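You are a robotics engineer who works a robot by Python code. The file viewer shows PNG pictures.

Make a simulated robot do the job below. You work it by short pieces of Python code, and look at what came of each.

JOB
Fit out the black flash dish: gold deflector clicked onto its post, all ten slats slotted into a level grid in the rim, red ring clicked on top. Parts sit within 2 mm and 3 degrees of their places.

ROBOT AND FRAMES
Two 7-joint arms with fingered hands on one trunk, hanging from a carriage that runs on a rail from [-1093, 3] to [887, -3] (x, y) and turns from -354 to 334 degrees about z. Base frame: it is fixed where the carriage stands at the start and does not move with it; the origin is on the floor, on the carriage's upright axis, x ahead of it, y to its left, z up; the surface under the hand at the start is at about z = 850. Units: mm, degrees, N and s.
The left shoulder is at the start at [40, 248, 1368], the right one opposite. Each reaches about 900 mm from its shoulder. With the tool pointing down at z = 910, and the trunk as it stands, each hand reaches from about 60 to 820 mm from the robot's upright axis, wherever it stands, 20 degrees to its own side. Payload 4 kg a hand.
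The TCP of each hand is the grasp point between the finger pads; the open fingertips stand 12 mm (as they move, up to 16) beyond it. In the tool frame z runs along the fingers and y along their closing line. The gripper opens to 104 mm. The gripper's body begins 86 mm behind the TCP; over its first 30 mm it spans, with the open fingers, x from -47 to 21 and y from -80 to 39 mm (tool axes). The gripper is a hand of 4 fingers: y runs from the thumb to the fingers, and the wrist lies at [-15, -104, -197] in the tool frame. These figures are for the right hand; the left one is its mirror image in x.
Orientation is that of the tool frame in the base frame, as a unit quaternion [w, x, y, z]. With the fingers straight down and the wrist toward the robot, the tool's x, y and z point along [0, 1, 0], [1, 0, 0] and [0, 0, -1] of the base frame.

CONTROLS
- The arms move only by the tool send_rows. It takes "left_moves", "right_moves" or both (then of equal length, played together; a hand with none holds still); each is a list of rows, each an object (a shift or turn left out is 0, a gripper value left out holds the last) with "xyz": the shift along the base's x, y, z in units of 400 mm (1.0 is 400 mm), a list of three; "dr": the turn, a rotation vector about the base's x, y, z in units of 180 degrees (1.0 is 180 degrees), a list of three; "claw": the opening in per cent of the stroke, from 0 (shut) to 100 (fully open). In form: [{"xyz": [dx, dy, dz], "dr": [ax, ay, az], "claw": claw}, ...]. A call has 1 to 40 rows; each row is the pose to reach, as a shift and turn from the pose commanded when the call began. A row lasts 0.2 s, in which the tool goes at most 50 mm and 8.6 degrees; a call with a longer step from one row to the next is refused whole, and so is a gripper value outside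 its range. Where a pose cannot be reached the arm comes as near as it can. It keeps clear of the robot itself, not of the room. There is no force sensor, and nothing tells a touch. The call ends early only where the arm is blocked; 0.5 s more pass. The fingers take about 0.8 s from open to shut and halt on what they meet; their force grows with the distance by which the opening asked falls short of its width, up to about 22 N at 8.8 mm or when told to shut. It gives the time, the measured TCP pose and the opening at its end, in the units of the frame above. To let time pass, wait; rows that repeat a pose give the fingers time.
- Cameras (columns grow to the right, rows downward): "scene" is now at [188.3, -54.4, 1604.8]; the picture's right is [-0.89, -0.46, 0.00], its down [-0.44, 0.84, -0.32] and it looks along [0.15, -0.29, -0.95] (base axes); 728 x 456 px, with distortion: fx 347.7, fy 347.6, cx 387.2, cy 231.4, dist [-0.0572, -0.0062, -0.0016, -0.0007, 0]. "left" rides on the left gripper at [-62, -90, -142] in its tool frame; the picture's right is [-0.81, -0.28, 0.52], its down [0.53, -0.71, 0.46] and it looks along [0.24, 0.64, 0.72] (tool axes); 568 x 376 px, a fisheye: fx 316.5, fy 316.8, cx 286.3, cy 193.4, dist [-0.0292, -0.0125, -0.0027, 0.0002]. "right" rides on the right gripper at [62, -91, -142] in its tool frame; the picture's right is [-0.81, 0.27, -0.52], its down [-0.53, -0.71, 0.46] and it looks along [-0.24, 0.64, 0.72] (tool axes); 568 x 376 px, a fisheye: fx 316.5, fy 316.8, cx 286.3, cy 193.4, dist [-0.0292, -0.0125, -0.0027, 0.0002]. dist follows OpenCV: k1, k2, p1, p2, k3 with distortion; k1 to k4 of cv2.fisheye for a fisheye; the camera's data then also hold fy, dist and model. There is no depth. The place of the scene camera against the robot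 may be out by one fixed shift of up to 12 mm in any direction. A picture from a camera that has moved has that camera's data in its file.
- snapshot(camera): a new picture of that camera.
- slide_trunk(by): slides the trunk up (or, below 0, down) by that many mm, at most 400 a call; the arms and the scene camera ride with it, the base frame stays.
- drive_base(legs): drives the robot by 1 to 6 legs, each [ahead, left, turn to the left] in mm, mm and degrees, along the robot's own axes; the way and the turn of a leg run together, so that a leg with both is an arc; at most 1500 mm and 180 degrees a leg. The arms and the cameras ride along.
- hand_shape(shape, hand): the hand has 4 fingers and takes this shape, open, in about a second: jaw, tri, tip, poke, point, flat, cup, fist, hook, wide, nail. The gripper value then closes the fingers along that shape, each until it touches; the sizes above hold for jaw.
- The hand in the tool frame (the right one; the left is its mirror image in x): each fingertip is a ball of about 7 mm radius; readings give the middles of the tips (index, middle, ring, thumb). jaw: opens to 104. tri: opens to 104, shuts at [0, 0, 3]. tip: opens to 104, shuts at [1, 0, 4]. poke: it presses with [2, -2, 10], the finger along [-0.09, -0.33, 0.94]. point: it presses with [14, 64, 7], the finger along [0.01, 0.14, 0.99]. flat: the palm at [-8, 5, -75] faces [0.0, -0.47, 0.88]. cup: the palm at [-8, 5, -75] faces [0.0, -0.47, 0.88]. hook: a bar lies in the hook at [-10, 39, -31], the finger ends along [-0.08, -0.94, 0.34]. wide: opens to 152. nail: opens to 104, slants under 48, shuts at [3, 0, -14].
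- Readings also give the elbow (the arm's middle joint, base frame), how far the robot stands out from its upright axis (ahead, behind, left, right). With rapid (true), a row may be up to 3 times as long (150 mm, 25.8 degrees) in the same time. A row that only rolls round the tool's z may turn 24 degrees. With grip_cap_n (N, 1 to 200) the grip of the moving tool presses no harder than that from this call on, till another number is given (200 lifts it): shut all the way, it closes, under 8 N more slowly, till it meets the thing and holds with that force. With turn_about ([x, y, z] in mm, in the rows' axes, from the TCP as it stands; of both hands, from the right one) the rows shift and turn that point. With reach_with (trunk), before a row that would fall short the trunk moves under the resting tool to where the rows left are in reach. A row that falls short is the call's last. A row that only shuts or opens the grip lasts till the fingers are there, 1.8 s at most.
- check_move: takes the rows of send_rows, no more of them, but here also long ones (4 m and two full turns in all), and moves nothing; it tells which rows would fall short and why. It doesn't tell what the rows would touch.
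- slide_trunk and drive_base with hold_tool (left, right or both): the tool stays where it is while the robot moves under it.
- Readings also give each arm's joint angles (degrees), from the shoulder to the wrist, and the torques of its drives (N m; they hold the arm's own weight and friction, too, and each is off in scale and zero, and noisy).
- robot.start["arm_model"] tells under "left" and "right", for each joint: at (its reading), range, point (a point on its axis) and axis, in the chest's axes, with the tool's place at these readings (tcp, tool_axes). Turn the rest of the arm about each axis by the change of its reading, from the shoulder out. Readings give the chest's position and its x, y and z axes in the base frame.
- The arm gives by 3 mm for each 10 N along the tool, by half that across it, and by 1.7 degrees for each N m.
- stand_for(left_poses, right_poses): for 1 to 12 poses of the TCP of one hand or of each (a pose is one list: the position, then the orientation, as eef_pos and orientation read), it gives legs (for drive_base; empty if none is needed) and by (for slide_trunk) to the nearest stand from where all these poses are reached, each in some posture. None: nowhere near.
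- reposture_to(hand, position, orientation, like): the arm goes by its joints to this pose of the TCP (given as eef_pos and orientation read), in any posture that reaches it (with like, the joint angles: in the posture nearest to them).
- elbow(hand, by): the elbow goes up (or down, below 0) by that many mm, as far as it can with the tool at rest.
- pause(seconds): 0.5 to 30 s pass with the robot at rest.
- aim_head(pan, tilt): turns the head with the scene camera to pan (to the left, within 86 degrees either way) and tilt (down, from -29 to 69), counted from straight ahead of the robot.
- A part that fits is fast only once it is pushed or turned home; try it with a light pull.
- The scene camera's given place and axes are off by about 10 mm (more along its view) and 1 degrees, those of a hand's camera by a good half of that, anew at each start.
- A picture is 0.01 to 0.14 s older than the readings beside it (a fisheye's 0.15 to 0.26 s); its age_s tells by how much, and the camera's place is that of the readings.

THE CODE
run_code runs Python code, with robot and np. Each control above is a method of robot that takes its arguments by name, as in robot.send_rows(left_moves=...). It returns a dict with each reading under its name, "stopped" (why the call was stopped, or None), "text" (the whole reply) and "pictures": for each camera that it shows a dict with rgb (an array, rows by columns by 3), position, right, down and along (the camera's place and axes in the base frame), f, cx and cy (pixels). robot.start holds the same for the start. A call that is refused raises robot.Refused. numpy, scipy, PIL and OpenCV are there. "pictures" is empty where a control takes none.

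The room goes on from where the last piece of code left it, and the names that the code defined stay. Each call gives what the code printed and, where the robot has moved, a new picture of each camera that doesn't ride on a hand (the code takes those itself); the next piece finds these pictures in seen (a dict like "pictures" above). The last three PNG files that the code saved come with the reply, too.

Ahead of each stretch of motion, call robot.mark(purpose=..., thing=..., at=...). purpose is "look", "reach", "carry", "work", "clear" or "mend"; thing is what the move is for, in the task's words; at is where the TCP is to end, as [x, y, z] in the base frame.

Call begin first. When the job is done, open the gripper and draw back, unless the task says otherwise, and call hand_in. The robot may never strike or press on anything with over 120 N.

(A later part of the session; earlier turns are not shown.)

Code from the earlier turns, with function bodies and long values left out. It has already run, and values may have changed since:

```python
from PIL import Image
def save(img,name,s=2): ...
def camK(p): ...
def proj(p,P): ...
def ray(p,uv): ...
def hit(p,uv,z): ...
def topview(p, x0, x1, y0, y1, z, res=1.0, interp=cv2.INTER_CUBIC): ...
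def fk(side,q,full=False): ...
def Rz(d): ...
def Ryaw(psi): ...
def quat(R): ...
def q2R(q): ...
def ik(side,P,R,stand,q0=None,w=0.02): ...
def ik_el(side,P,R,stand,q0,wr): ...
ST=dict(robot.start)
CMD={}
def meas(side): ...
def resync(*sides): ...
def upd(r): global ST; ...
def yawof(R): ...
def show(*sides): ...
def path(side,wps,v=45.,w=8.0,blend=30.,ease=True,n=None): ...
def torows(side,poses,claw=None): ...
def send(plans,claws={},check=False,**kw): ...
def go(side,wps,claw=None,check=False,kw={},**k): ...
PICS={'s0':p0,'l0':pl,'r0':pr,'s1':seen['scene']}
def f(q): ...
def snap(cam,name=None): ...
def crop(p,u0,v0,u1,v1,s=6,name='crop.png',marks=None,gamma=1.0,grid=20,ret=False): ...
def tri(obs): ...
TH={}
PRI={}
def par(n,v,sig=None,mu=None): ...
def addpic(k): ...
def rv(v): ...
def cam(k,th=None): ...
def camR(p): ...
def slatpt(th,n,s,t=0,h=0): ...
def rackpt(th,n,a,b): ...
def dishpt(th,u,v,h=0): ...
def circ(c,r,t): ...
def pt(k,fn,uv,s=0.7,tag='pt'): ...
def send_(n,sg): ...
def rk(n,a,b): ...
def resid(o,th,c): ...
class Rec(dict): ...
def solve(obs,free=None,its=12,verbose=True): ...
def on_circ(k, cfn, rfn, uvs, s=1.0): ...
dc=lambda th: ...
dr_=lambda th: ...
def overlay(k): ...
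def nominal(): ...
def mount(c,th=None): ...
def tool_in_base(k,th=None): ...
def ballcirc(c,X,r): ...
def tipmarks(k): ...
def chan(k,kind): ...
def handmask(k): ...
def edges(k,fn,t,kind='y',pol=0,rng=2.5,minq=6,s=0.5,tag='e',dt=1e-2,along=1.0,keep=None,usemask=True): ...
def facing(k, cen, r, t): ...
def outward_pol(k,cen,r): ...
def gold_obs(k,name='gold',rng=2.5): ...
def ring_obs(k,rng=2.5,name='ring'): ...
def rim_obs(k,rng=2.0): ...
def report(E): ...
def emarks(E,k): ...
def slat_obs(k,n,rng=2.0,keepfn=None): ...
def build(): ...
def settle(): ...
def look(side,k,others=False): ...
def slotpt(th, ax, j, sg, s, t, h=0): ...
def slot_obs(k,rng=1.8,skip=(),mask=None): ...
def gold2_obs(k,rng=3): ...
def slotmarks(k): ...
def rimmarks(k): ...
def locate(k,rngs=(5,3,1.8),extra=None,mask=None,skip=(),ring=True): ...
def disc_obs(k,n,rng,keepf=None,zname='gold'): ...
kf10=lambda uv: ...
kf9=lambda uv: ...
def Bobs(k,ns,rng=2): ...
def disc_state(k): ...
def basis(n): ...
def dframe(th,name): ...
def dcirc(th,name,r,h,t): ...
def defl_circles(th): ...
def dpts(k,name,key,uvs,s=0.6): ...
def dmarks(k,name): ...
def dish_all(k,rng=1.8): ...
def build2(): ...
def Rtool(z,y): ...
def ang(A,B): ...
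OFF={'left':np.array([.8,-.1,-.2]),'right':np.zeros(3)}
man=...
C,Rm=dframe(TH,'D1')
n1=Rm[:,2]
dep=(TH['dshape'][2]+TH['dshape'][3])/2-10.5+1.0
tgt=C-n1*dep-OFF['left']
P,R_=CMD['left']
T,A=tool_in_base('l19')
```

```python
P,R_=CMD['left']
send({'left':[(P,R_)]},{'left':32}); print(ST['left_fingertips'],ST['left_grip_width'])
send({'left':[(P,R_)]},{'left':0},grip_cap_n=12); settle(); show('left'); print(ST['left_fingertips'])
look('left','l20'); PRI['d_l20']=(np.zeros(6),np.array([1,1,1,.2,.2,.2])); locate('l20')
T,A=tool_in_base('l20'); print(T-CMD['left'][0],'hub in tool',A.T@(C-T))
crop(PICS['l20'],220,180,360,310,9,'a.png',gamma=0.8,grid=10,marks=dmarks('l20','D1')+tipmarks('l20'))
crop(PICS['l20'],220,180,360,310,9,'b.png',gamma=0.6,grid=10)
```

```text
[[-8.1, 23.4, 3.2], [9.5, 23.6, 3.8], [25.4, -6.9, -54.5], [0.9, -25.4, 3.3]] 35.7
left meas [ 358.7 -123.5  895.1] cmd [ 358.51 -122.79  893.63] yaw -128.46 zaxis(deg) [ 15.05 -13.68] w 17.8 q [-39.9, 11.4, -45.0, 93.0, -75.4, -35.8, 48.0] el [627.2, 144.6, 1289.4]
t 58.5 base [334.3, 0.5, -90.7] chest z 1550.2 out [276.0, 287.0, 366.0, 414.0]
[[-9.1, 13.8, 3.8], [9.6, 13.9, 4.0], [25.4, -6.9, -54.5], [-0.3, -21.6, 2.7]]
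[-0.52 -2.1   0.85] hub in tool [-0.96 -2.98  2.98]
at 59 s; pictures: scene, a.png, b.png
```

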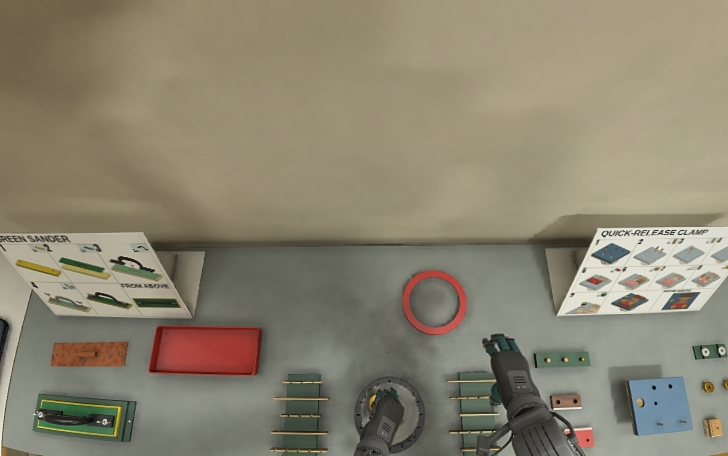

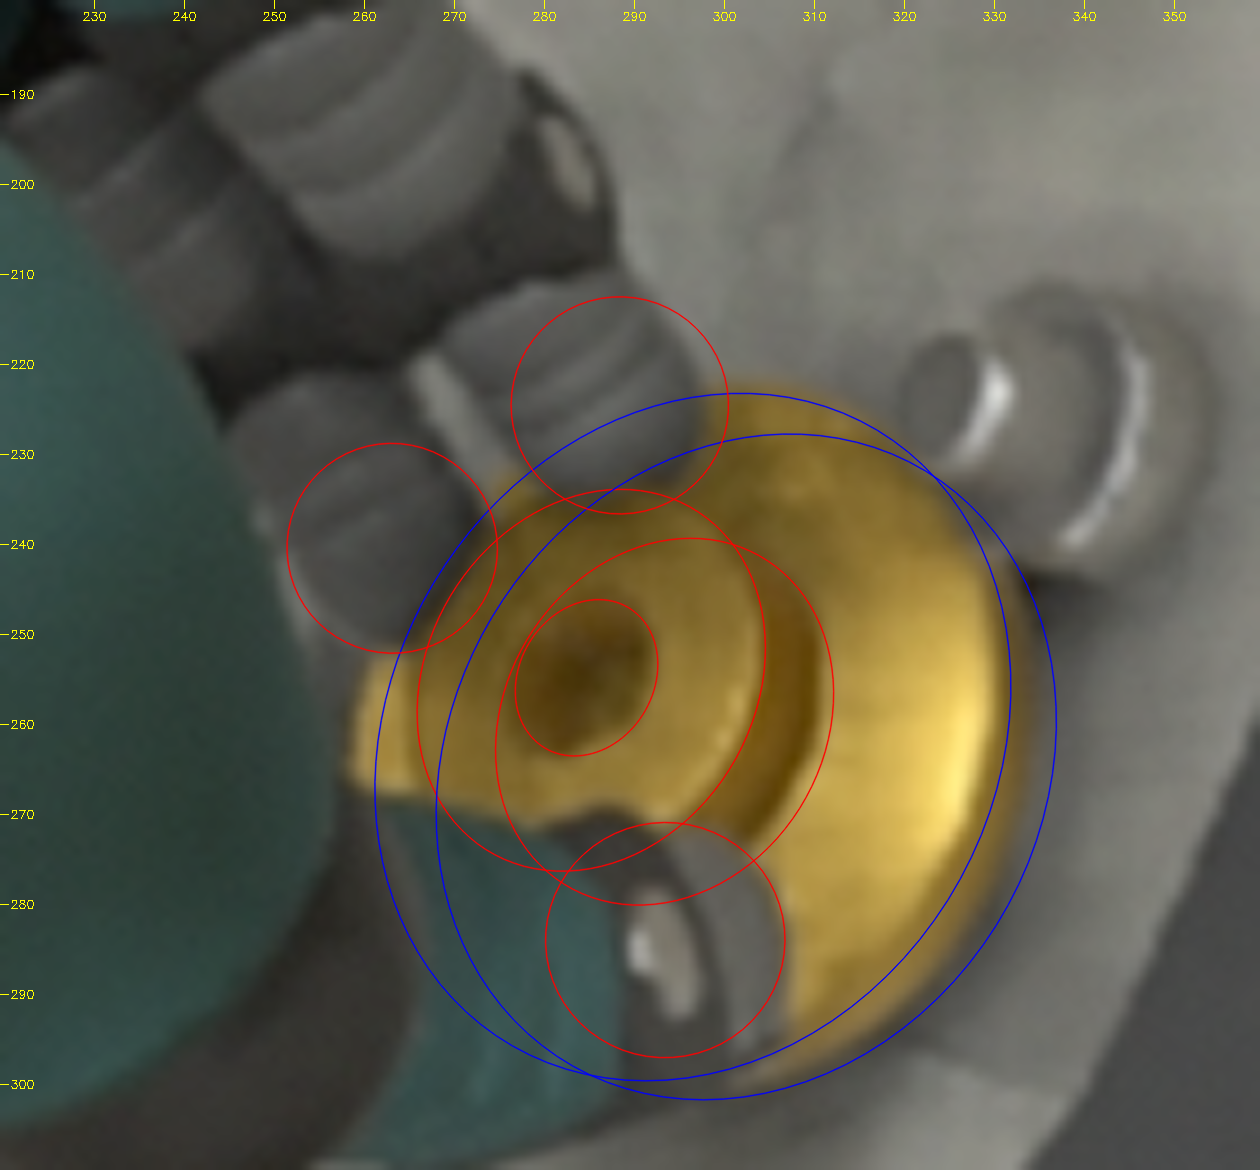

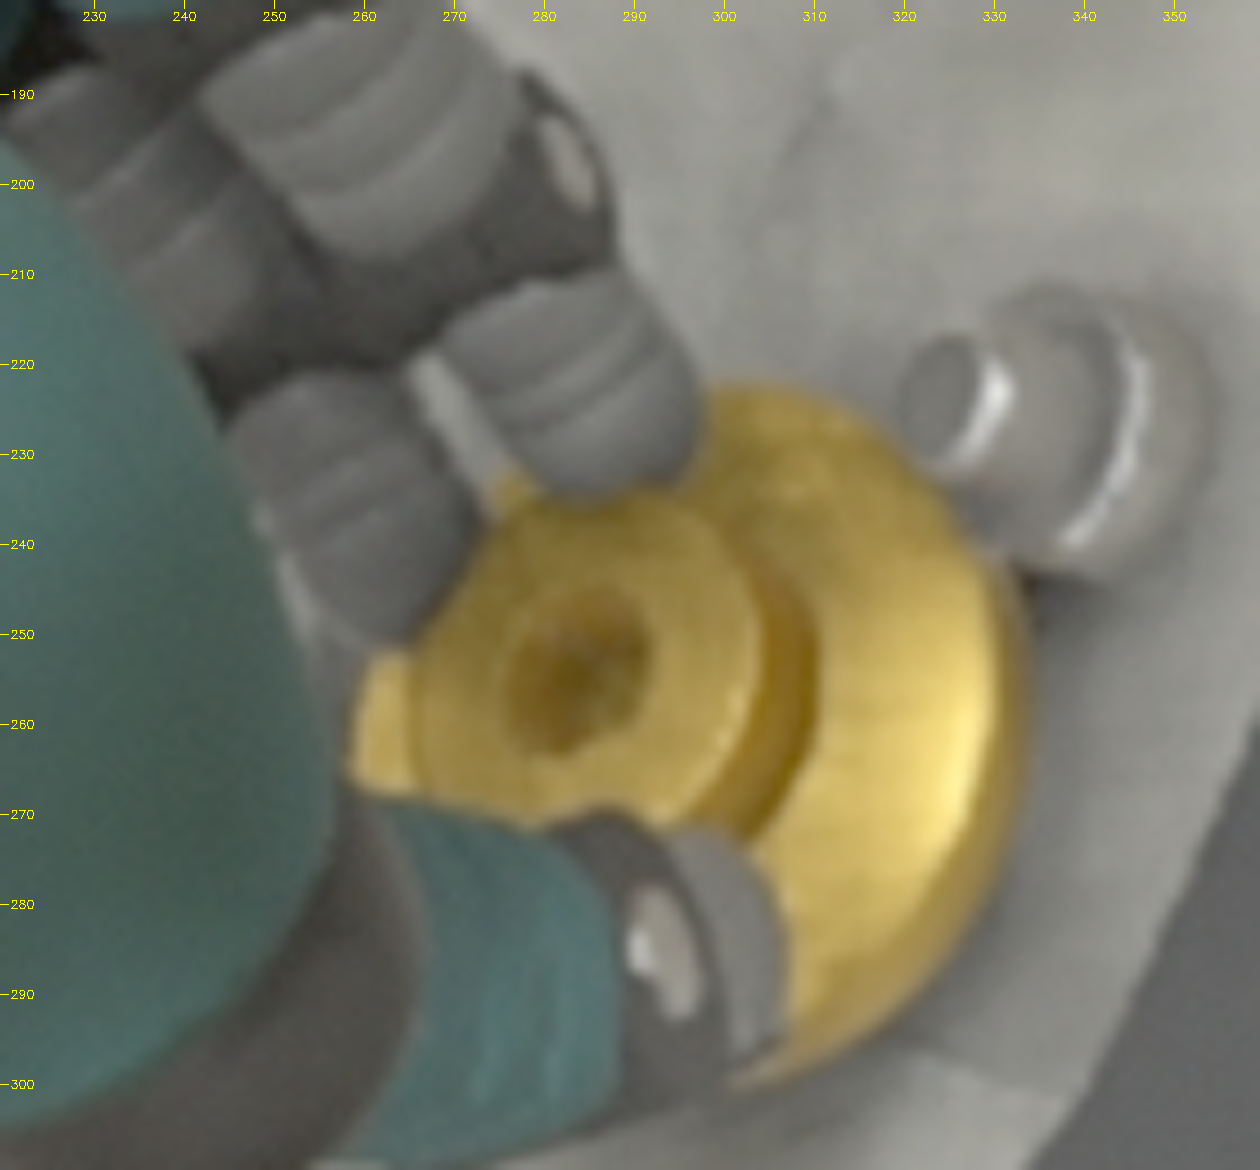

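```python
P,R_=CMD['left']
go('left',[(P+n1*10+[0,0,12],None)],v=7); settle(); show('left'); print(ST['left_fingertips'])
look('left','l21'); PRI['d_l21']=(np.zeros(6),np.array([1,1,1,.2,.2,.2])); locate('l21')
ims=[crop(PICS[k],240,200,350,310,6,gamma=0.7,grid=10,ret=True) for k in ('l20','l21')]
Image.fromarray(np.hstack(ims)).save('a.png')
```

```text
left meas [ 356.4 -120.3  915.1] cmd [ 355.92 -120.16  914.93] yaw -128.44 zaxis(deg) [ 15.09 -13.57] w 15.0 q [-42.1, 12.1, -45.3, 97.4, -73.6, -37.1, 44.3] el [629.9, 154.8, 1299.2]
t 60.4 base [334.3, 0.5, -90.7] chest z 1550.2 out [276.0, 287.0, 368.0, 414.0]
[[-9.0, 12.7, 3.6], [8.5, 12.3, 3.8], [25.4, -4.3, -66.3], [-0.2, -19.6, 2.6]]
at 60 s; pictures: scene, a.png
```

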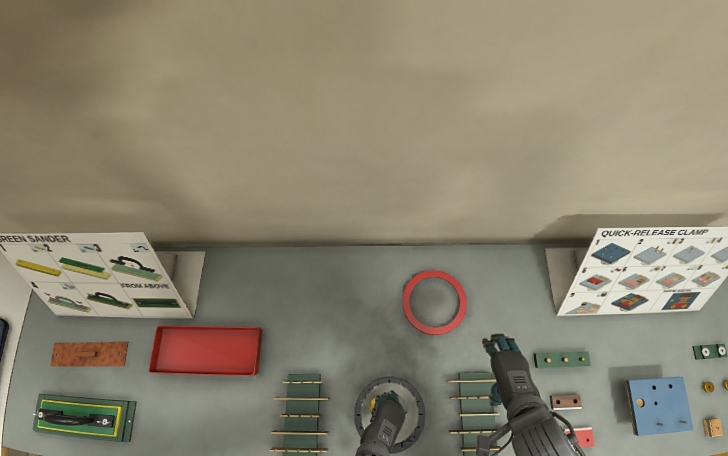

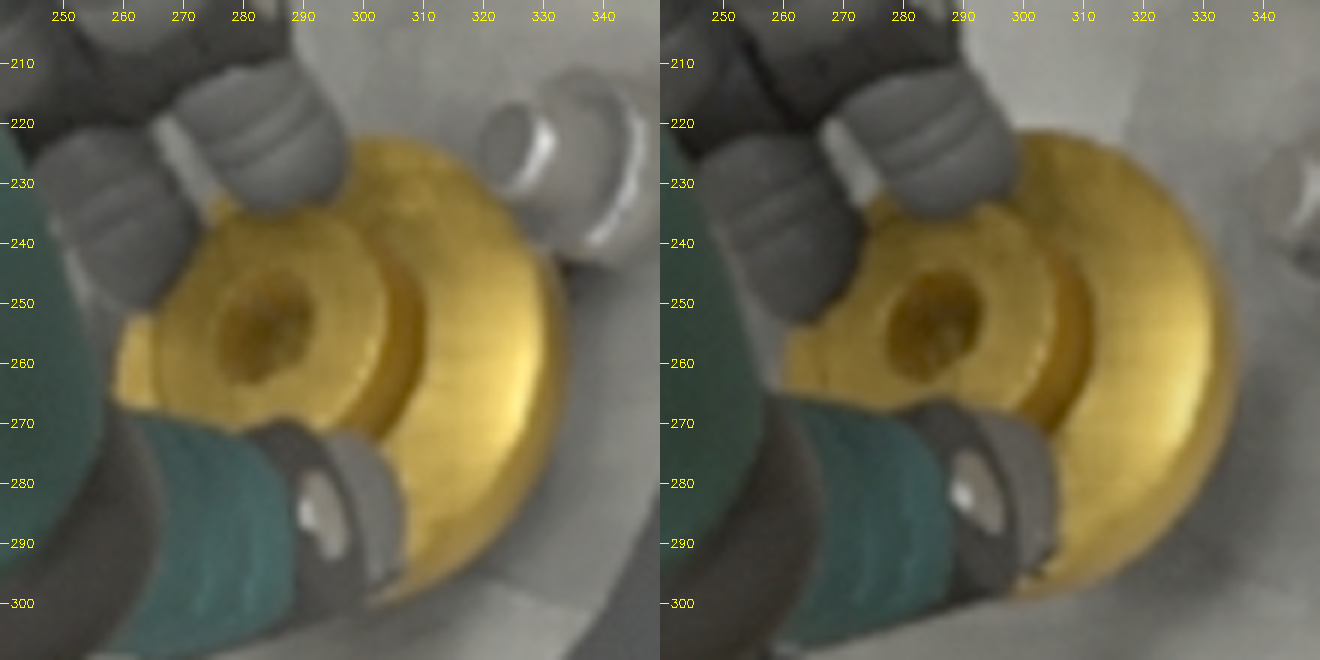

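```python
upd(robot.pause(seconds=1.5)); print(ST['left_fingertips'],ST['left_grip_width'])
look('left','l22'); TH['d_l22'][:]=TH['d_l21']
ims=[crop(PICS[k],240,200,350,310,6,gamma=0.7,grid=10,ret=True) for k in ('l21','l22')]
Image.fromarray(np.hstack(ims)).save('a.png')
d=np.abs(PICS['l21']['rgb'].astype(float)-PICS['l22']['rgb']).mean(2); print(d[215:300,255:340].mean(),d[215:300,255:340].max())
```

```text
[[-9.0, 12.7, 3.6], [8.5, 12.3, 3.8], [25.4, -4.3, -66.3], [-0.2, -19.6, 2.6]] 15.0
0.9122029988465974 8.0
at 62 s; pictures: scene, a.png
```

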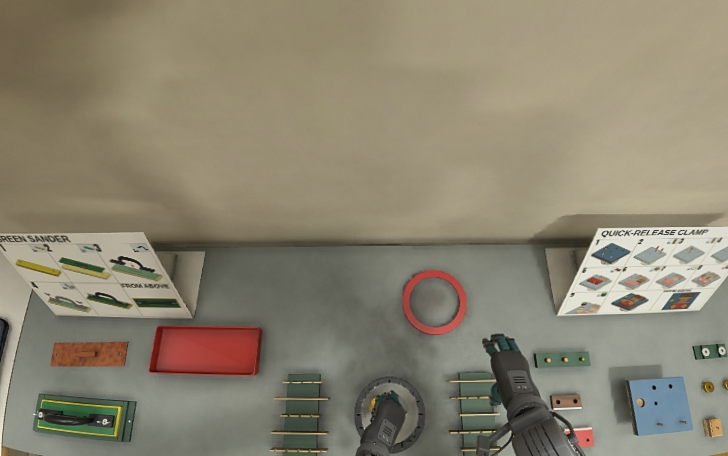

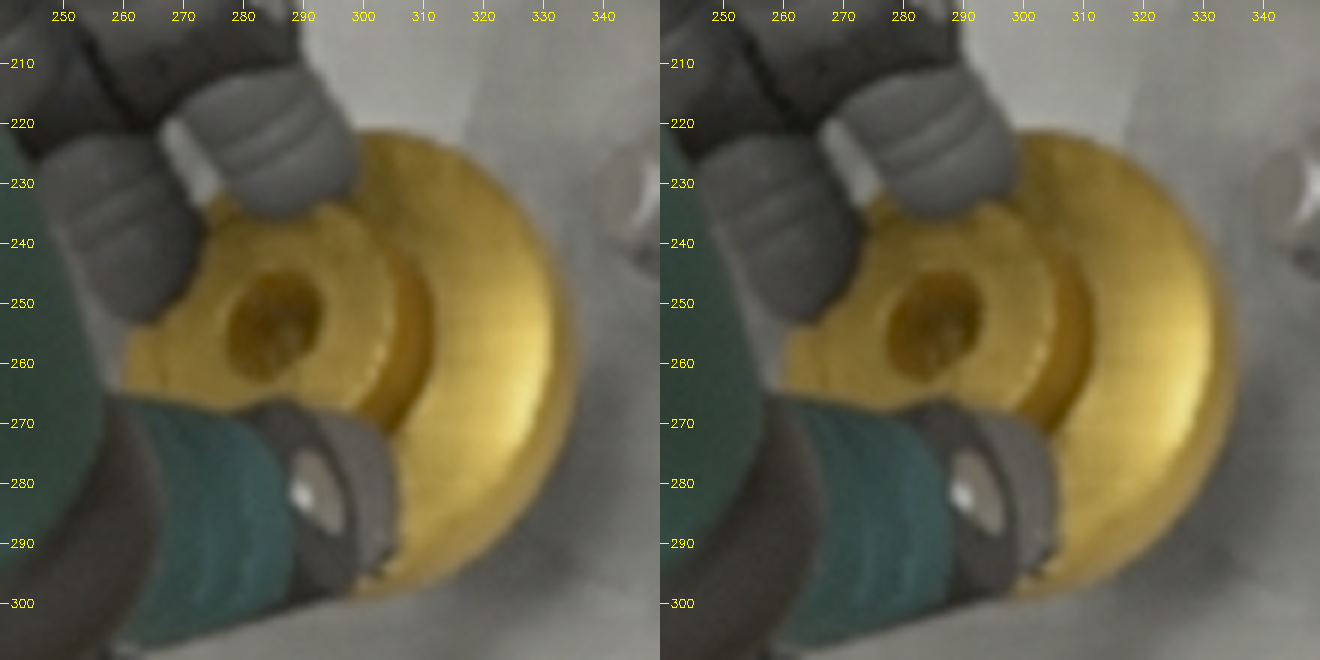

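```python
H=np.array([345,-265,1005.]); RL=Rtool((-1,0,0),(0,-1,0)); RR_=Rtool((1,0,0),(0,0,-1))
robot.mark(purpose='mend',thing='gold deflector',at=[345,-265,1005])
upd(robot.hand_shape(shape='tri',hand='right')); print(ST['right_fingertips'])
P,R_=CMD['left']
pl_=path('left',[((352,-120,985),Ryaw(-128)@np.eye(3) if False else None),(H,RL)],v=25,w=6,blend=25)
pr_=path('right',[(H+[-85,0,0],RR_)],n=len(pl_))
print(len(pl_),send({'left':pl_,'right':pr_},{'right':62},check=True))
```

```text
[[8.3, 57.5, 3.1], [-9.0, 59.5, 4.0], [-25.1, -6.7, -52.6], [0.0, -58.9, 1.7]]
23 every row is in reach
left fingertips at the last pose, as now bent (base frame): [[341.0, -278.0, 1014.0], [341.0, -277.0, 996.0], [411.0, -260.0, 980.0], [342.0, -245.0, 1005.0]]
right fingertips at the last pose, as now bent (base frame): [[264.0, -273.0, 947.0], [265.0, -256.0, 946.0], [209.0, -240.0, 1012.0], [263.0, -265.0, 1064.0]]
at 63 s; pictures: scene
```

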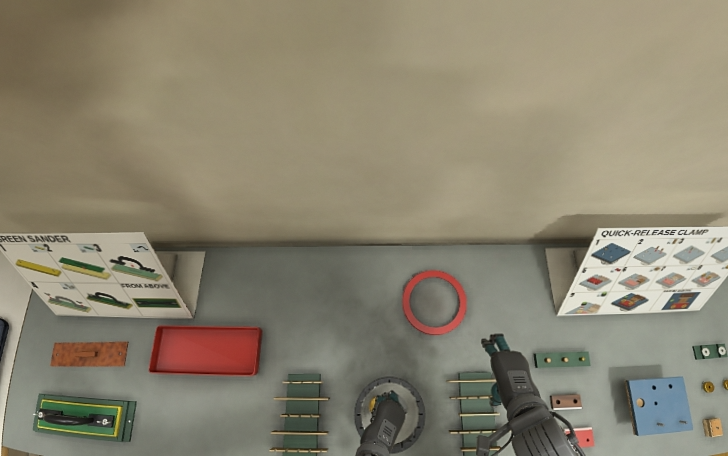

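```python
send({'left':pl_,'right':pr_},{'right':62}); settle(); show(); print(ST['left_fingertips'],ST['right_fingertips'])
look('left','l23'); look('right','r23')
save(PICS['l23']['rgb'],'a.png',2); save(PICS['r23']['rgb'],'b.png',2)
```

```text
left meas [ 346.  -267.5 1005.1] cmd [ 345. -265. 1005.] yaw -89.92 zaxis(deg) [-57.3   -0.08] w 14.4 q [-8.4, 30.8, -57.1, 75.7, 13.8, 44.2, 88.9] el [724.9, -22.0, 1258.3]
right meas [ 260.6 -265.6 1005.4] cmd [ 260. -265. 1005.] yaw 0.17 zaxis(deg) [57.29  0.34] w 64.9 q [-24.8, 13.6, -8.2, 98.1, 65.4, -71.6, 80.2] el [14.1, 72.1, 1250.7]
t 68.4 base [334.3, 0.5, -90.7] chest z 1549.5 out [348.0, 135.0, 475.0, 384.0]
[[-9.0, 12.7, 3.6], [8.9, 11.0, 4.1], [25.1, -3.8, -66.2], [-0.2, -19.6, 2.6]] [[9.0, 39.1, 3.3], [-9.9, 38.6, 4.3], [-25.2, -6.8, -55.5], [0.0, -40.0, 2.8]]
at 68 s; pictures: scene, a.png, b.png
```

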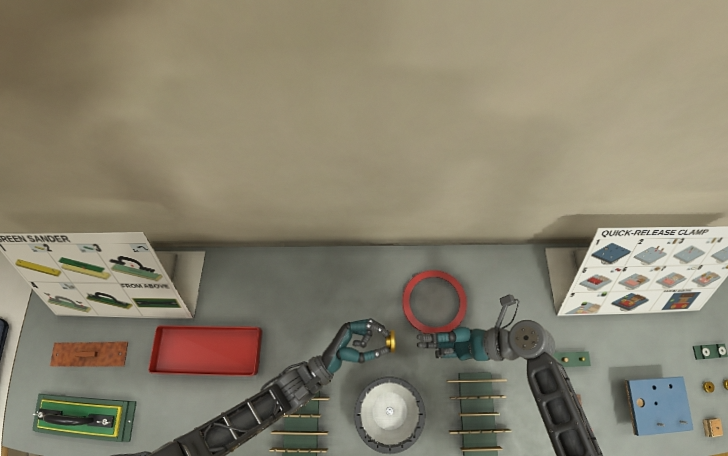

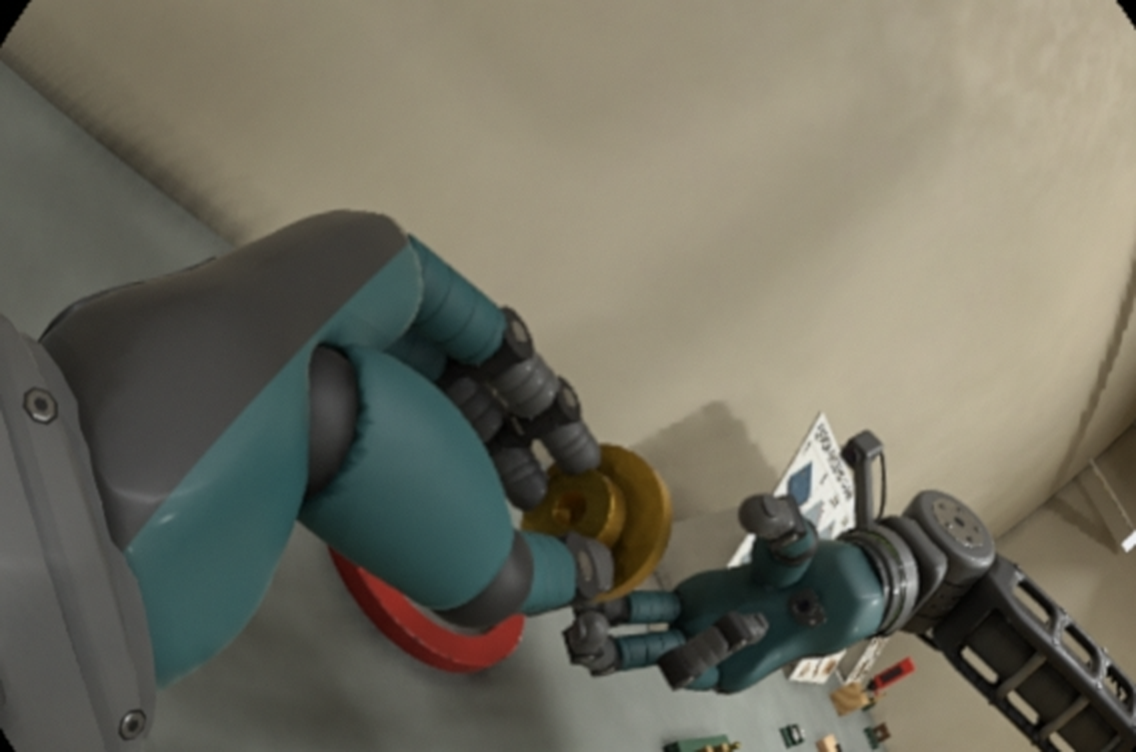

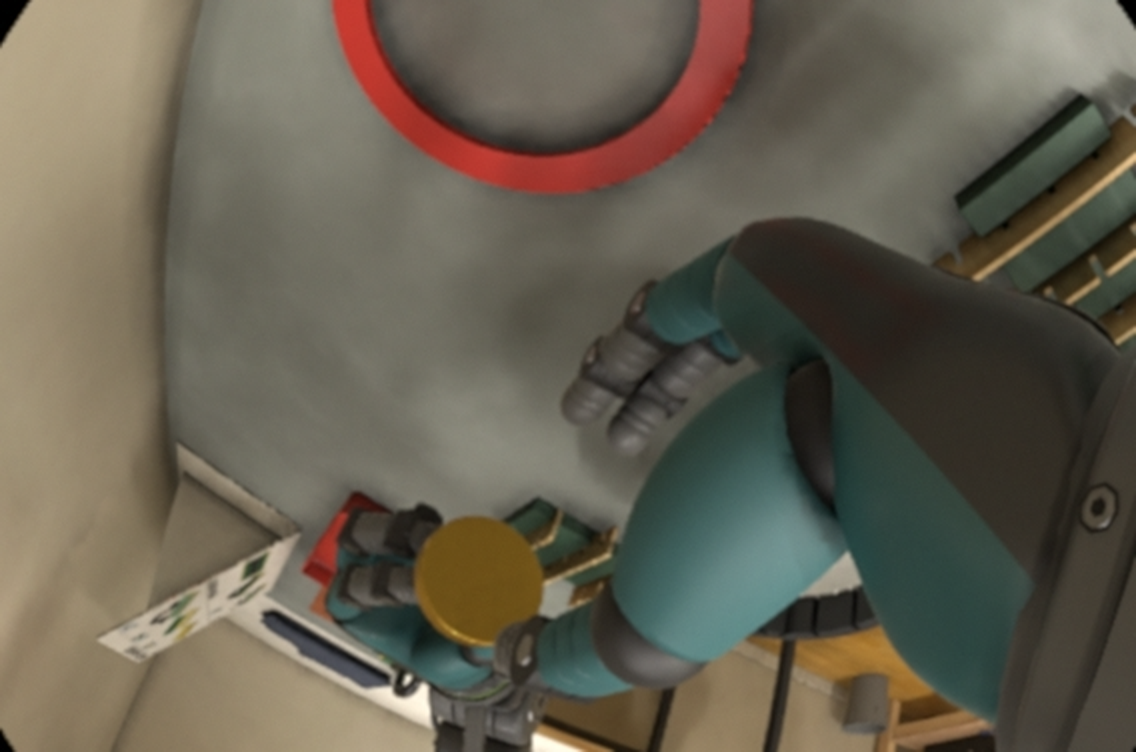

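```python
T,A=tool_in_base('l23')
Cg=T+A@np.array([-0.5,-3.5,4.0]); par('D2',np.r_[Cg,0,0],[5,5,5,8,8]); par('D2_B',Rtool((1,0,0),(0,1,0)).ravel())
# tilt parameters act about base x,y: redefine to act in the local frame
def dframe(th,name):
    v=th[name]; B=th[name+'_B'].reshape(3,3)
    return v[:3],(rv([v[3],v[4],0])@B if name=='D1' else B@rv([v[3],v[4],0]))
crop(PICS['l23'],250,205,350,310,8,'a.png',gamma=0.6,grid=10,marks=dmarks('l23','D2'))
crop(PICS['r23'],190,170,340,345,6,'b.png',gamma=0.6,grid=10,marks=dmarks('r23','D2')+tipmarks('r23'))
```

```text
at 68 s; pictures: a.png, b.png
```

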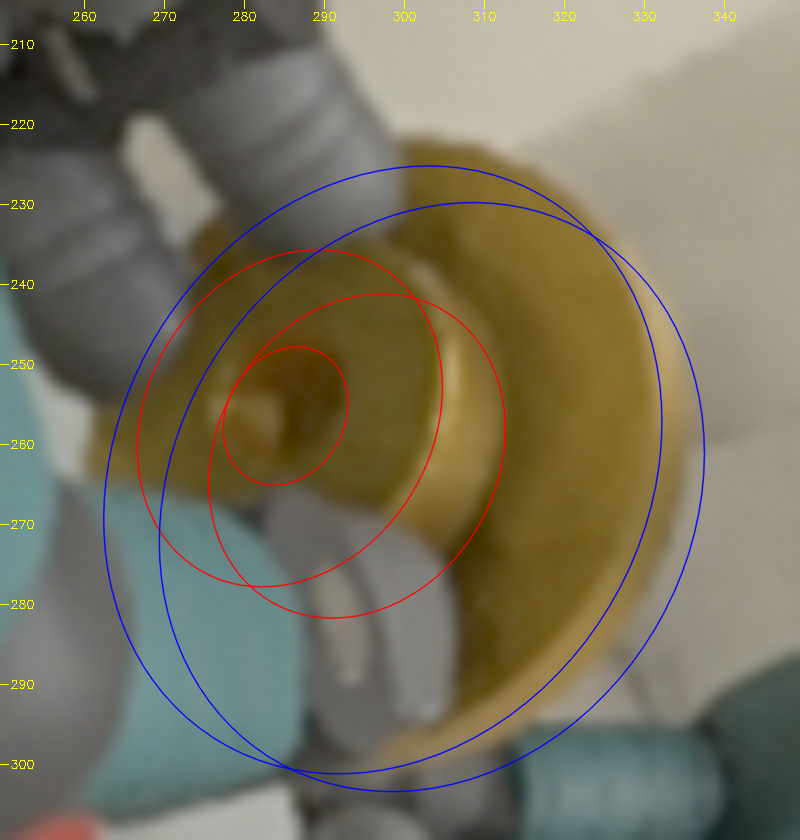

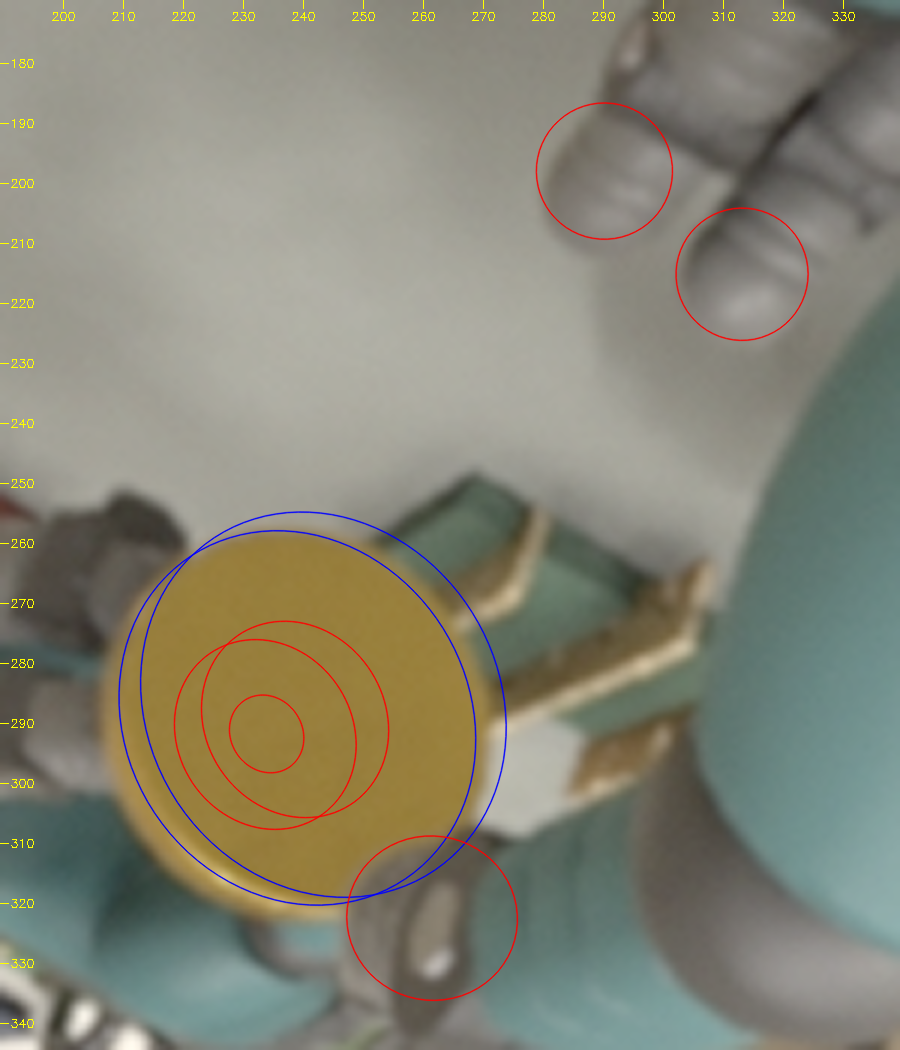

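```python
def defl_sil(k,name,rng,keepf):
    # silhouette of the thick disc
    out=[]; t=np.linspace(0,2*np.pi,72,endpoint=False); c=cam(k); C_,Rm=dframe(TH,name); cs=defl_circles(TH)
    v=c['position']-C_; v/=np.linalg.norm(v); hubside=v@Rm[:,2]>0
    X=dcirc(TH,name,*cs['du'],t); d=c['position']-X; d/=np.linalg.norm(d,axis=1)[:,None]; f=(d*(np.c_[np.cos(t),np.sin(t),0*t]@Rm.T)).sum(1)
    near,far=('du','dt') if hubside else ('dt','du')
    for key,kp in ((near,f<-0.03),(far,f>0.1)):
        fn=lambda th,t,key=key:dcirc(th,name,*defl_circles(th)[key],t); uv=proj(c,fn(TH,t)); tg=proj(c,fn(TH,t+.01))-uv
        po=np.sign((np.c_[-tg[:,1],tg[:,0]]*(uv-uv.mean(0))).sum())
        out+=edges(k,fn,t,'yel',-po,rng,keep=kp&keepf(uv),usemask=False,tag=key,minq=3,s=0.5)
    return out
kl=lambda uv:(uv[:,0]>303)|((uv[:,0]<265)&(uv[:,1]>257)&(uv[:,1]<264))
kr=lambda uv:~((uv[:,0]>243)&(uv[:,1]>303))&~((uv[:,0]>258)&(uv[:,1]>262)&(uv[:,1]<292))
man2=[('l23','hub',[(305.5,252),(304,260),(299.5,266.5),(302.5,240.5)]),('l23','hubb',[(312,255),(309.5,266),(305,272.5)]),('l23','du',[(331,260),(328,276),(320,287),(310,294.5)])]
for k in ('l23','r23'): PRI['d_'+k]=(np.zeros(6),np.array([1,1,1,.15,.15,.15]))
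Er=ring_obs('r23',3)
for rng in (5,3,2,2):
    g=defl_sil('l23','D2',rng,kl)+defl_sil('r23','D2',rng,kr)+[o for k,key,uv in man2 for o in dpts(k,'D2',key,uv)]
    solve(g+ring_obs('r23',rng)+Bobs('r23',('A2',),rng)[:0],free=['D2','d_l23','d_r23'],verbose=False)
print(TH['D2'],TH['d_l23'],TH['d_r23']); report(g)
C2,Rm=dframe(TH,'D2'); n2=Rm[:,2]; mid=C2-n2*(TH['dshape'][3]+TH['gt'][0]/2)
for k in ('l23','r23'):
    T,A=tool_in_base(k); print(k,'tool-cmd',T-PICS[k]['cmd'][0],'hub',A.T@(C2-T),'edge mid',A.T@(mid-T),'axis',np.degrees(A.T@n2))
crop(PICS['l23'],250,205,350,310,8,'a.png',gamma=0.6,grid=10,marks=dmarks('l23','D2')+emarks(g,'l23'))
crop(PICS['r23'],190,240,290,345,8,'b.png',gamma=0.6,grid=10,marks=dmarks('r23','D2')+emarks(g,'r23'))
```

```text
[ 343.22 -263.47 1007.58   -3.97   -1.88] [ 1.35  0.56  0.86 -0.02  0.06 -0.01] [-0.83 -1.16 -0.74 -0.11  0.02  0.  ]
l23 du 8 mean 0.06 sd 0.31 | l23 dt 23 mean 0.26 sd 0.48 | r23 dt 22 mean -0.09 sd 0.42 | r23 du 25 mean -0.02 sd 0.27 | l23 hub 4 mean -0.72 sd 0.36 | l23 hubb 3 mean -0.33 sd 0.10 | l23 du 4 mean -1.24 sd 0.71 | 
l23 tool-cmd [ 1.63 -0.73  1.81] hub [-0.78 -2.26  3.42] edge mid [-0.28 -1.18 19.01] axis [ -1.83  -3.96 -57.13]
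r23 tool-cmd [ 0.03 -2.41 -1.91] hub [-3.62 -4.32 83.21] edge mid [-2.59 -3.84 67.62] axis [-3.75 -1.76 57.15]
at 68 s; pictures: a.png, b.png
```

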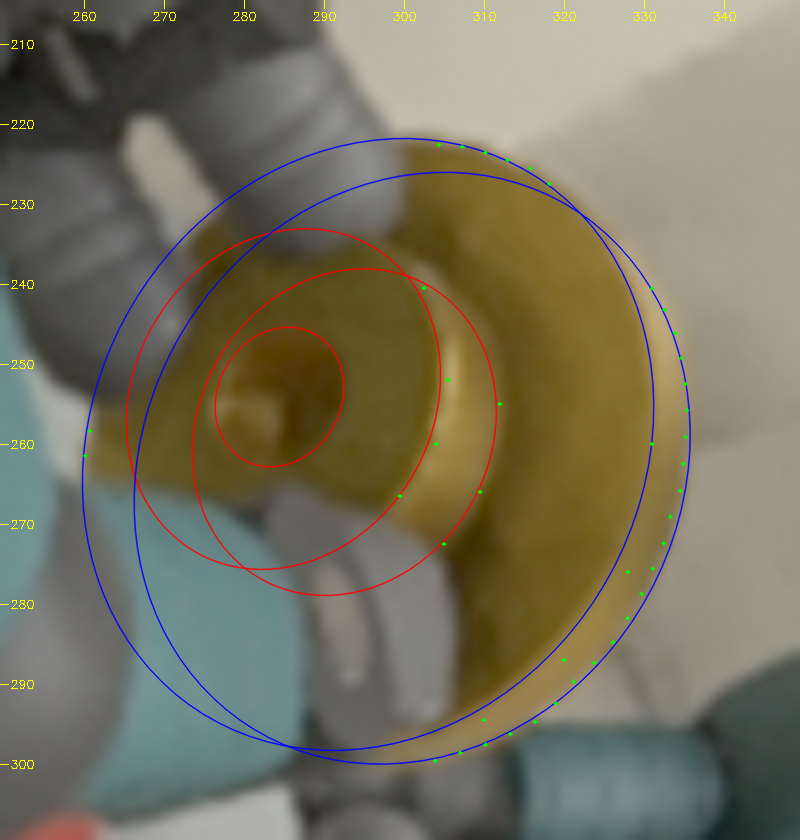

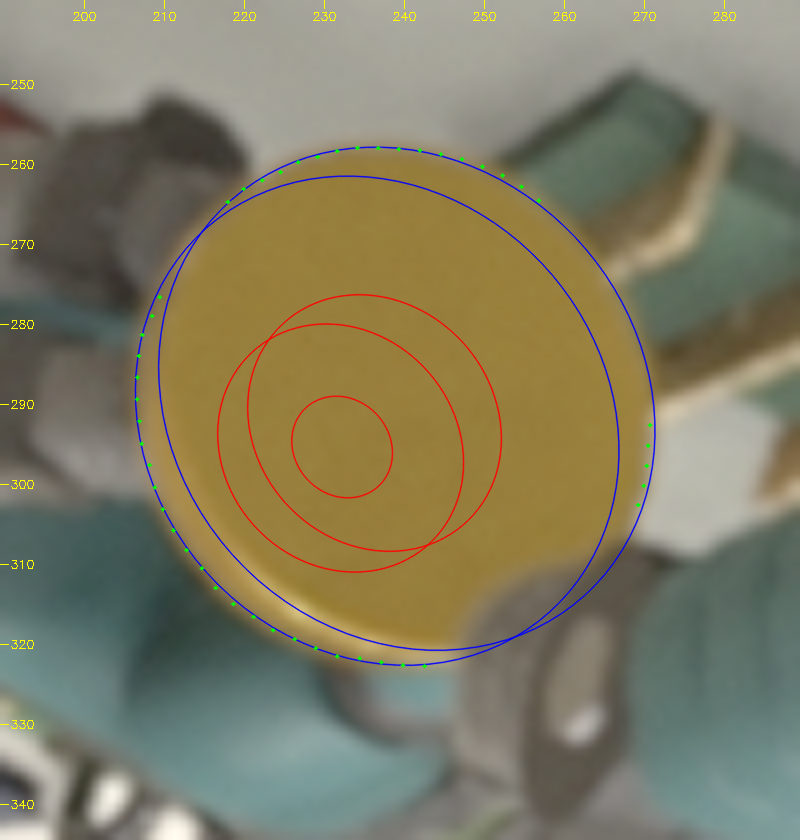

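```python
T,A=tool_in_base('r23'); Pc,Rc_=CMD['right']
Rn=Rtool(n2,A[:,1]); dR=Rn@A.T
tgt=mid-Rn@np.array([0,-0.5,3.6])-(T-Pc)
go('right',[(tgt-n2*25,dR@Rc_),(tgt,dR@Rc_)],v=15,blend=8); settle(); show('right'); print(ST['right_fingertips'])
look('left','l24'); look('right','r24')
TH['d_l24'][:]=TH['d_l23']+np.r_[PICS['l23']['position']-PICS['l24']['position'],0,0,0]
for rng in (5,3,2):
    g=defl_sil('r24','D2',rng,lambda uv:np.ones(len(uv),bool)); solve(g+ring_obs('r24',rng),free=['d_r24'],verbose=False)
T,A=tool_in_base('r24'); print('tool-cmd',T-PICS['r24']['cmd'][0],'edge mid',A.T@(mid-T),'axis',np.degrees(A.T@n2))
crop(PICS['r24'],220,170,360,340,6,'a.png',gamma=0.6,grid=10,marks=dmarks('r24','D2')+emarks(g,'r24')+tipmarks('r24'))
cl=cam('l23')
crop(PICS['l24'],240,170,400,340,6,'b.png',gamma=0.6,grid=10,marks=dmarks('l23','D2')+[(proj(cl,ballcirc(cl,T+A@np.array(x),7)),(0,255,0),'l') for x in ST['right_fingertips']])
```

```text
right meas [ 325. -262. 1009.] cmd [ 324.03 -262.39 1008.36] yaw -0.04 zaxis(deg) [57.15  3.61] w 64.9 q [-21.1, 12.5, -17.3, 96.4, 63.5, -68.4, 83.4] el [24.8, 52.1, 1237.8]
t 70.5 base [334.3, 0.5, -90.7] chest z 1549.6 out [354.0, 120.0, 475.0, 377.0]
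[[9.0, 39.1, 3.3], [-9.9, 38.6, 4.3], [-25.2, -6.8, -55.5], [0.0, -40.0, 2.8]]
tool-cmd [ 0.7  -1.68 -1.21] edge mid [0.68 0.17 2.86] axis [-0.17 -0.12 57.3 ]
at 71 s; pictures: scene, a.png, b.png
```

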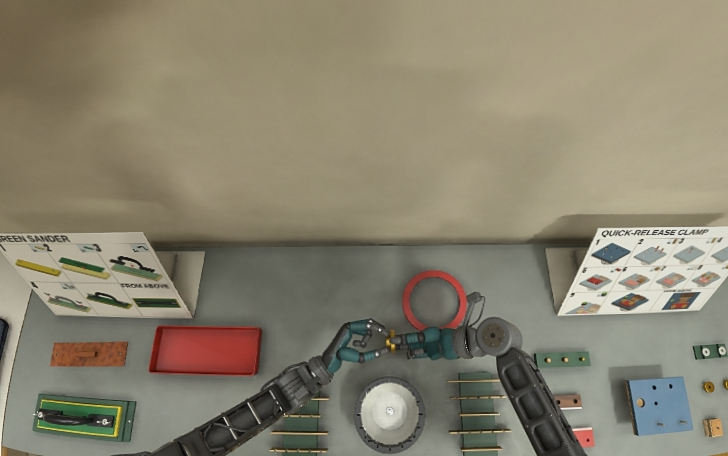

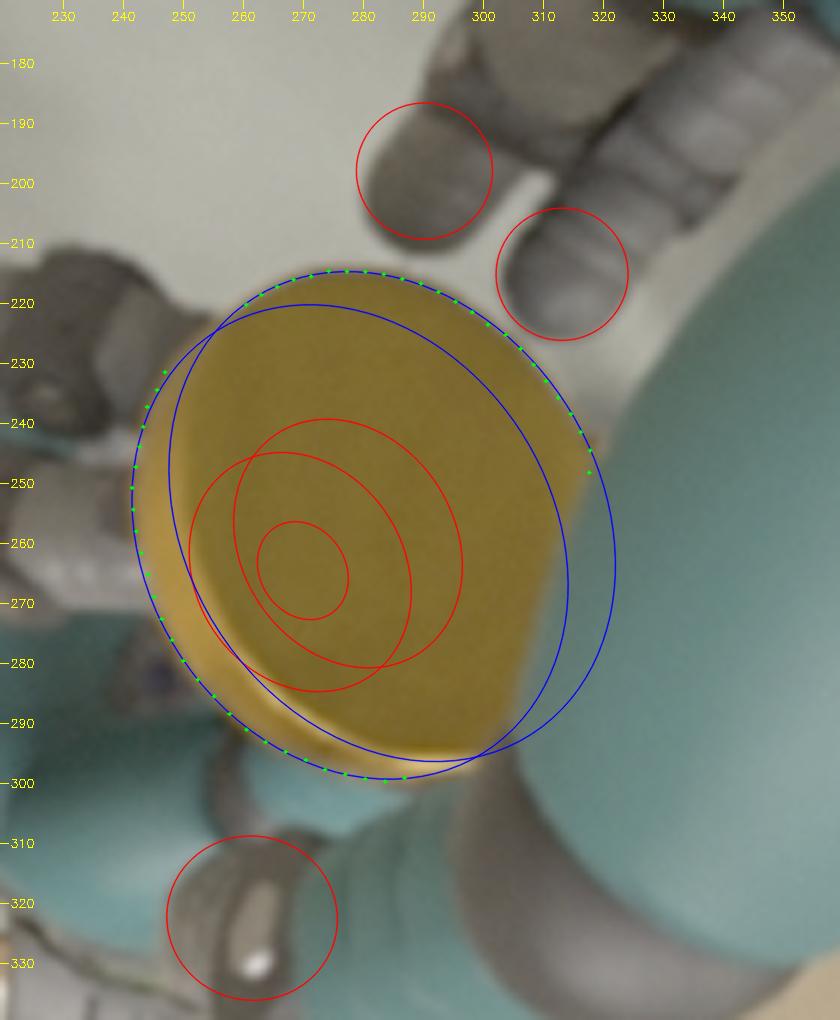

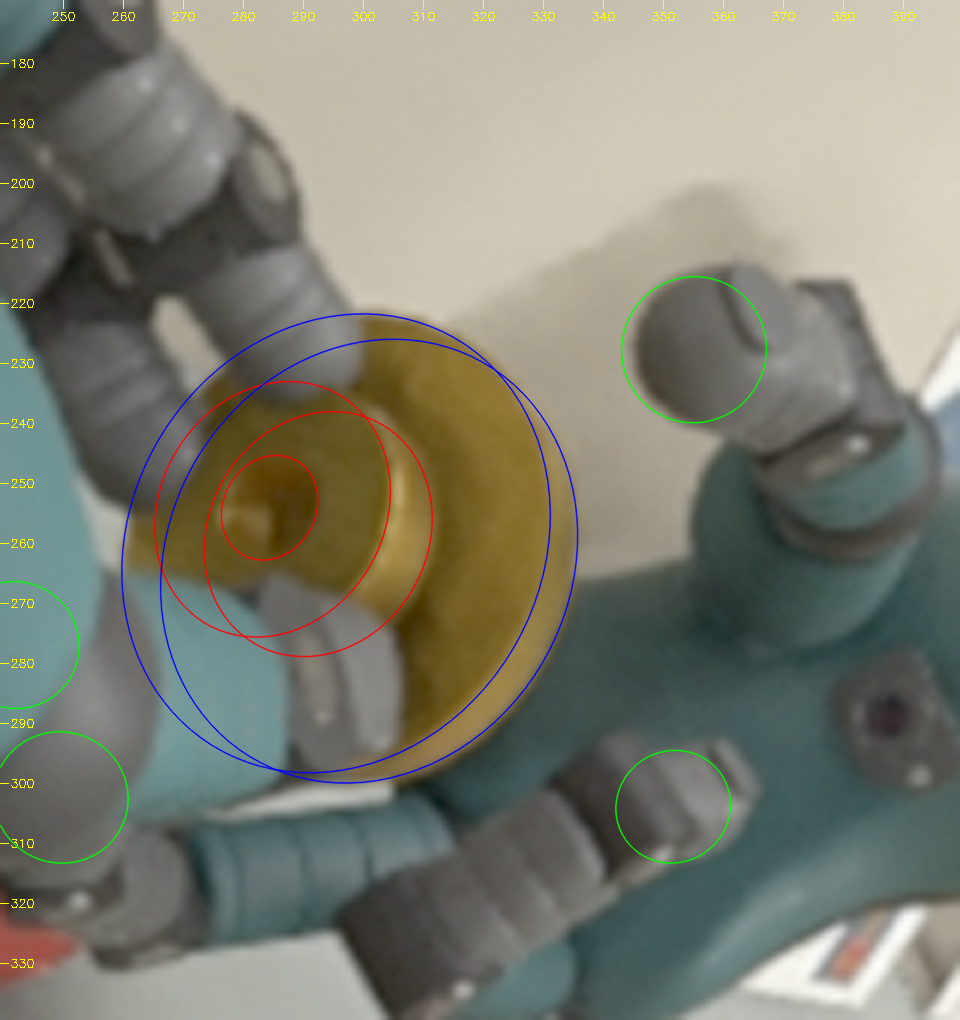

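```python
P,R_=CMD['right']
send({'right':[(P,R_)]},{'right':0},grip_cap_n=12); settle(); show('right'); print(ST['right_fingertips'],ST['left_fingertips'])
look('left','l25'); look('right','r25')
ims=[crop(PICS['l25'],240,190,380,330,5,gamma=0.7,grid=10,ret=True),crop(PICS['r25'],220,190,360,330,5,gamma=0.7,grid=10,ret=True)]
Image.fromarray(np.hstack(ims)).save('a.png')
```

```text
right meas [ 324.9 -261.9 1008.6] cmd [ 324.03 -262.39 1008.36] yaw 1.89 zaxis(deg) [57.14  3.78] w 39.5 q [-21.1, 12.5, -17.3, 96.4, 63.5, -68.4, 83.3] el [24.8, 52.1, 1237.8]
t 72.9 base [334.3, 0.5, -90.7] chest z 1549.6 out [353.0, 120.0, 475.0, 377.0]
[[9.0, 28.7, 4.2], [-8.7, 27.1, 3.1], [-25.0, -5.6, -63.9], [-0.1, -27.6, 2.5]] [[-9.0, 12.7, 3.6], [9.2, 10.5, 3.1], [25.1, -3.8, -66.2], [-0.2, -19.6, 2.6]]
at 73 s; pictures: scene, a.png
```

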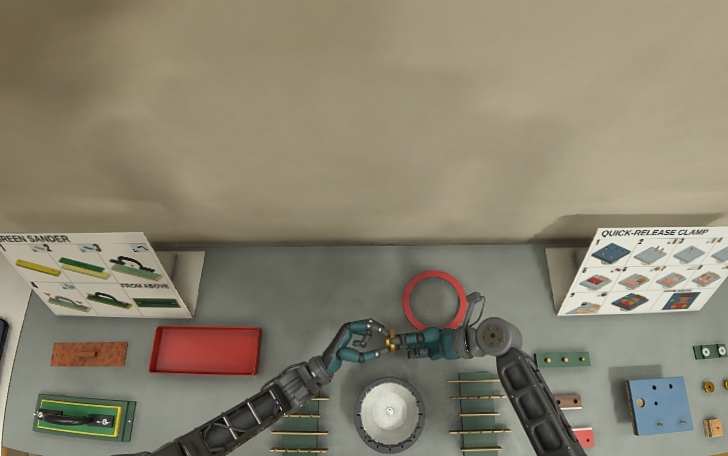

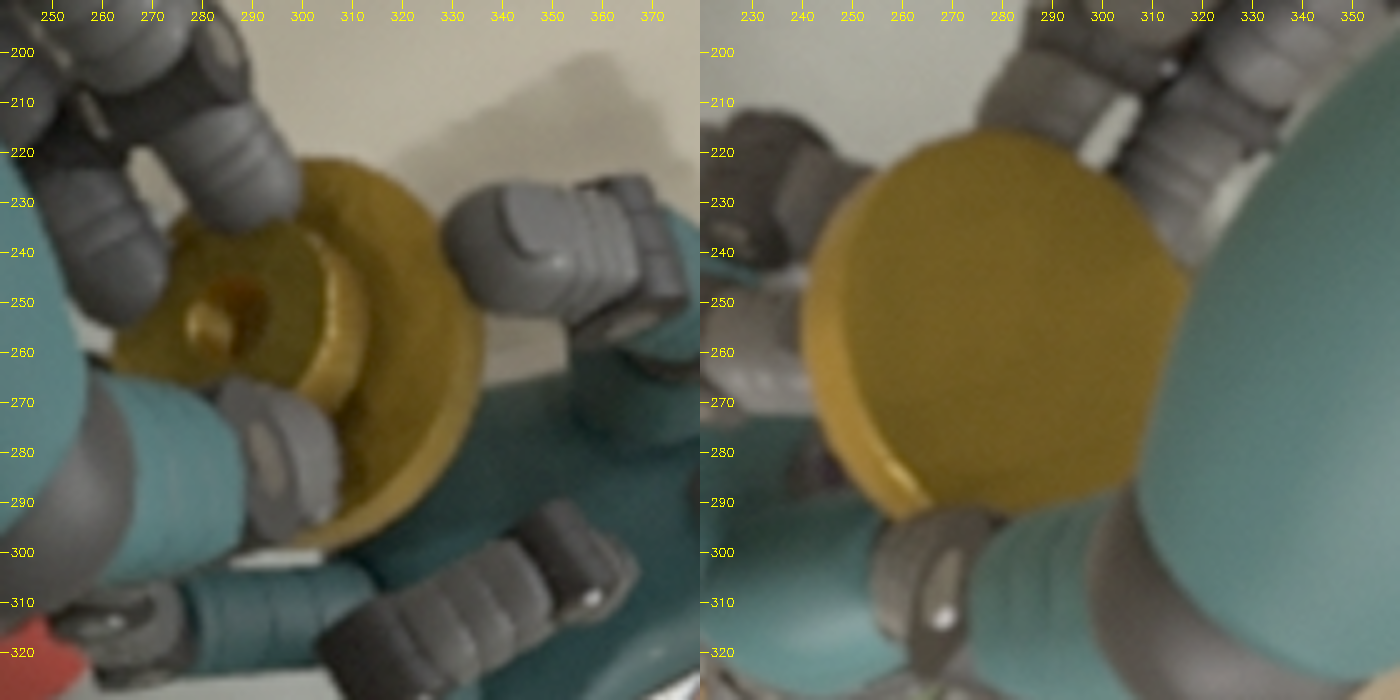

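```python
P,R_=CMD['left']
send({'left':[(P,R_),(P+[4,0,0],R_),(P+[20,0,0],R_),(P+[36,0,0],R_),(P+[42,0,0],R_)]},{'left':[30,30,30,30,30]}); settle(); show(); print(ST['right_fingertips'])
look('left','l26'); look('right','r26')
ims=[crop(PICS['l26'],260,210,390,330,6,gamma=0.6,grid=10,ret=True,marks=dmarks('l26','D2')),crop(PICS['r26'],220,200,340,320,6,gamma=0.7,grid=10,ret=True,marks=dmarks('r24','D2'))]
Image.fromarray(np.hstack(ims)).save('a.png')
crop(PICS['l26'],270,220,370,315,11,'b.png',gamma=0.6,grid=10)
```

```text
left meas [ 389.  -265.1 1005.4] cmd [ 387. -265. 1005.] yaw -90.08 zaxis(deg) [-57.3    0.08] w 31.0 q [-8.7, 35.3, -56.7, 75.9, 14.3, 47.6, 91.2] el [750.4, -20.0, 1269.8]
right meas [ 324.9 -262.  1008.9] cmd [ 324.03 -262.39 1008.36] yaw 1.83 zaxis(deg) [57.15  3.66] w 39.4 q [-21.1, 12.5, -17.3, 96.4, 63.5, -68.4, 83.3] el [24.8, 52.1, 1237.8]
t 75.5 base [334.3, 0.5, -90.7] chest z 1549.6 out [354.0, 120.0, 497.0, 377.0]
[[9.0, 28.7, 4.2], [-9.6, 25.9, 3.3], [-24.7, -4.3, -66.0], [0.6, -28.6, 3.0]]
at 76 s; pictures: scene, a.png, b.png
```

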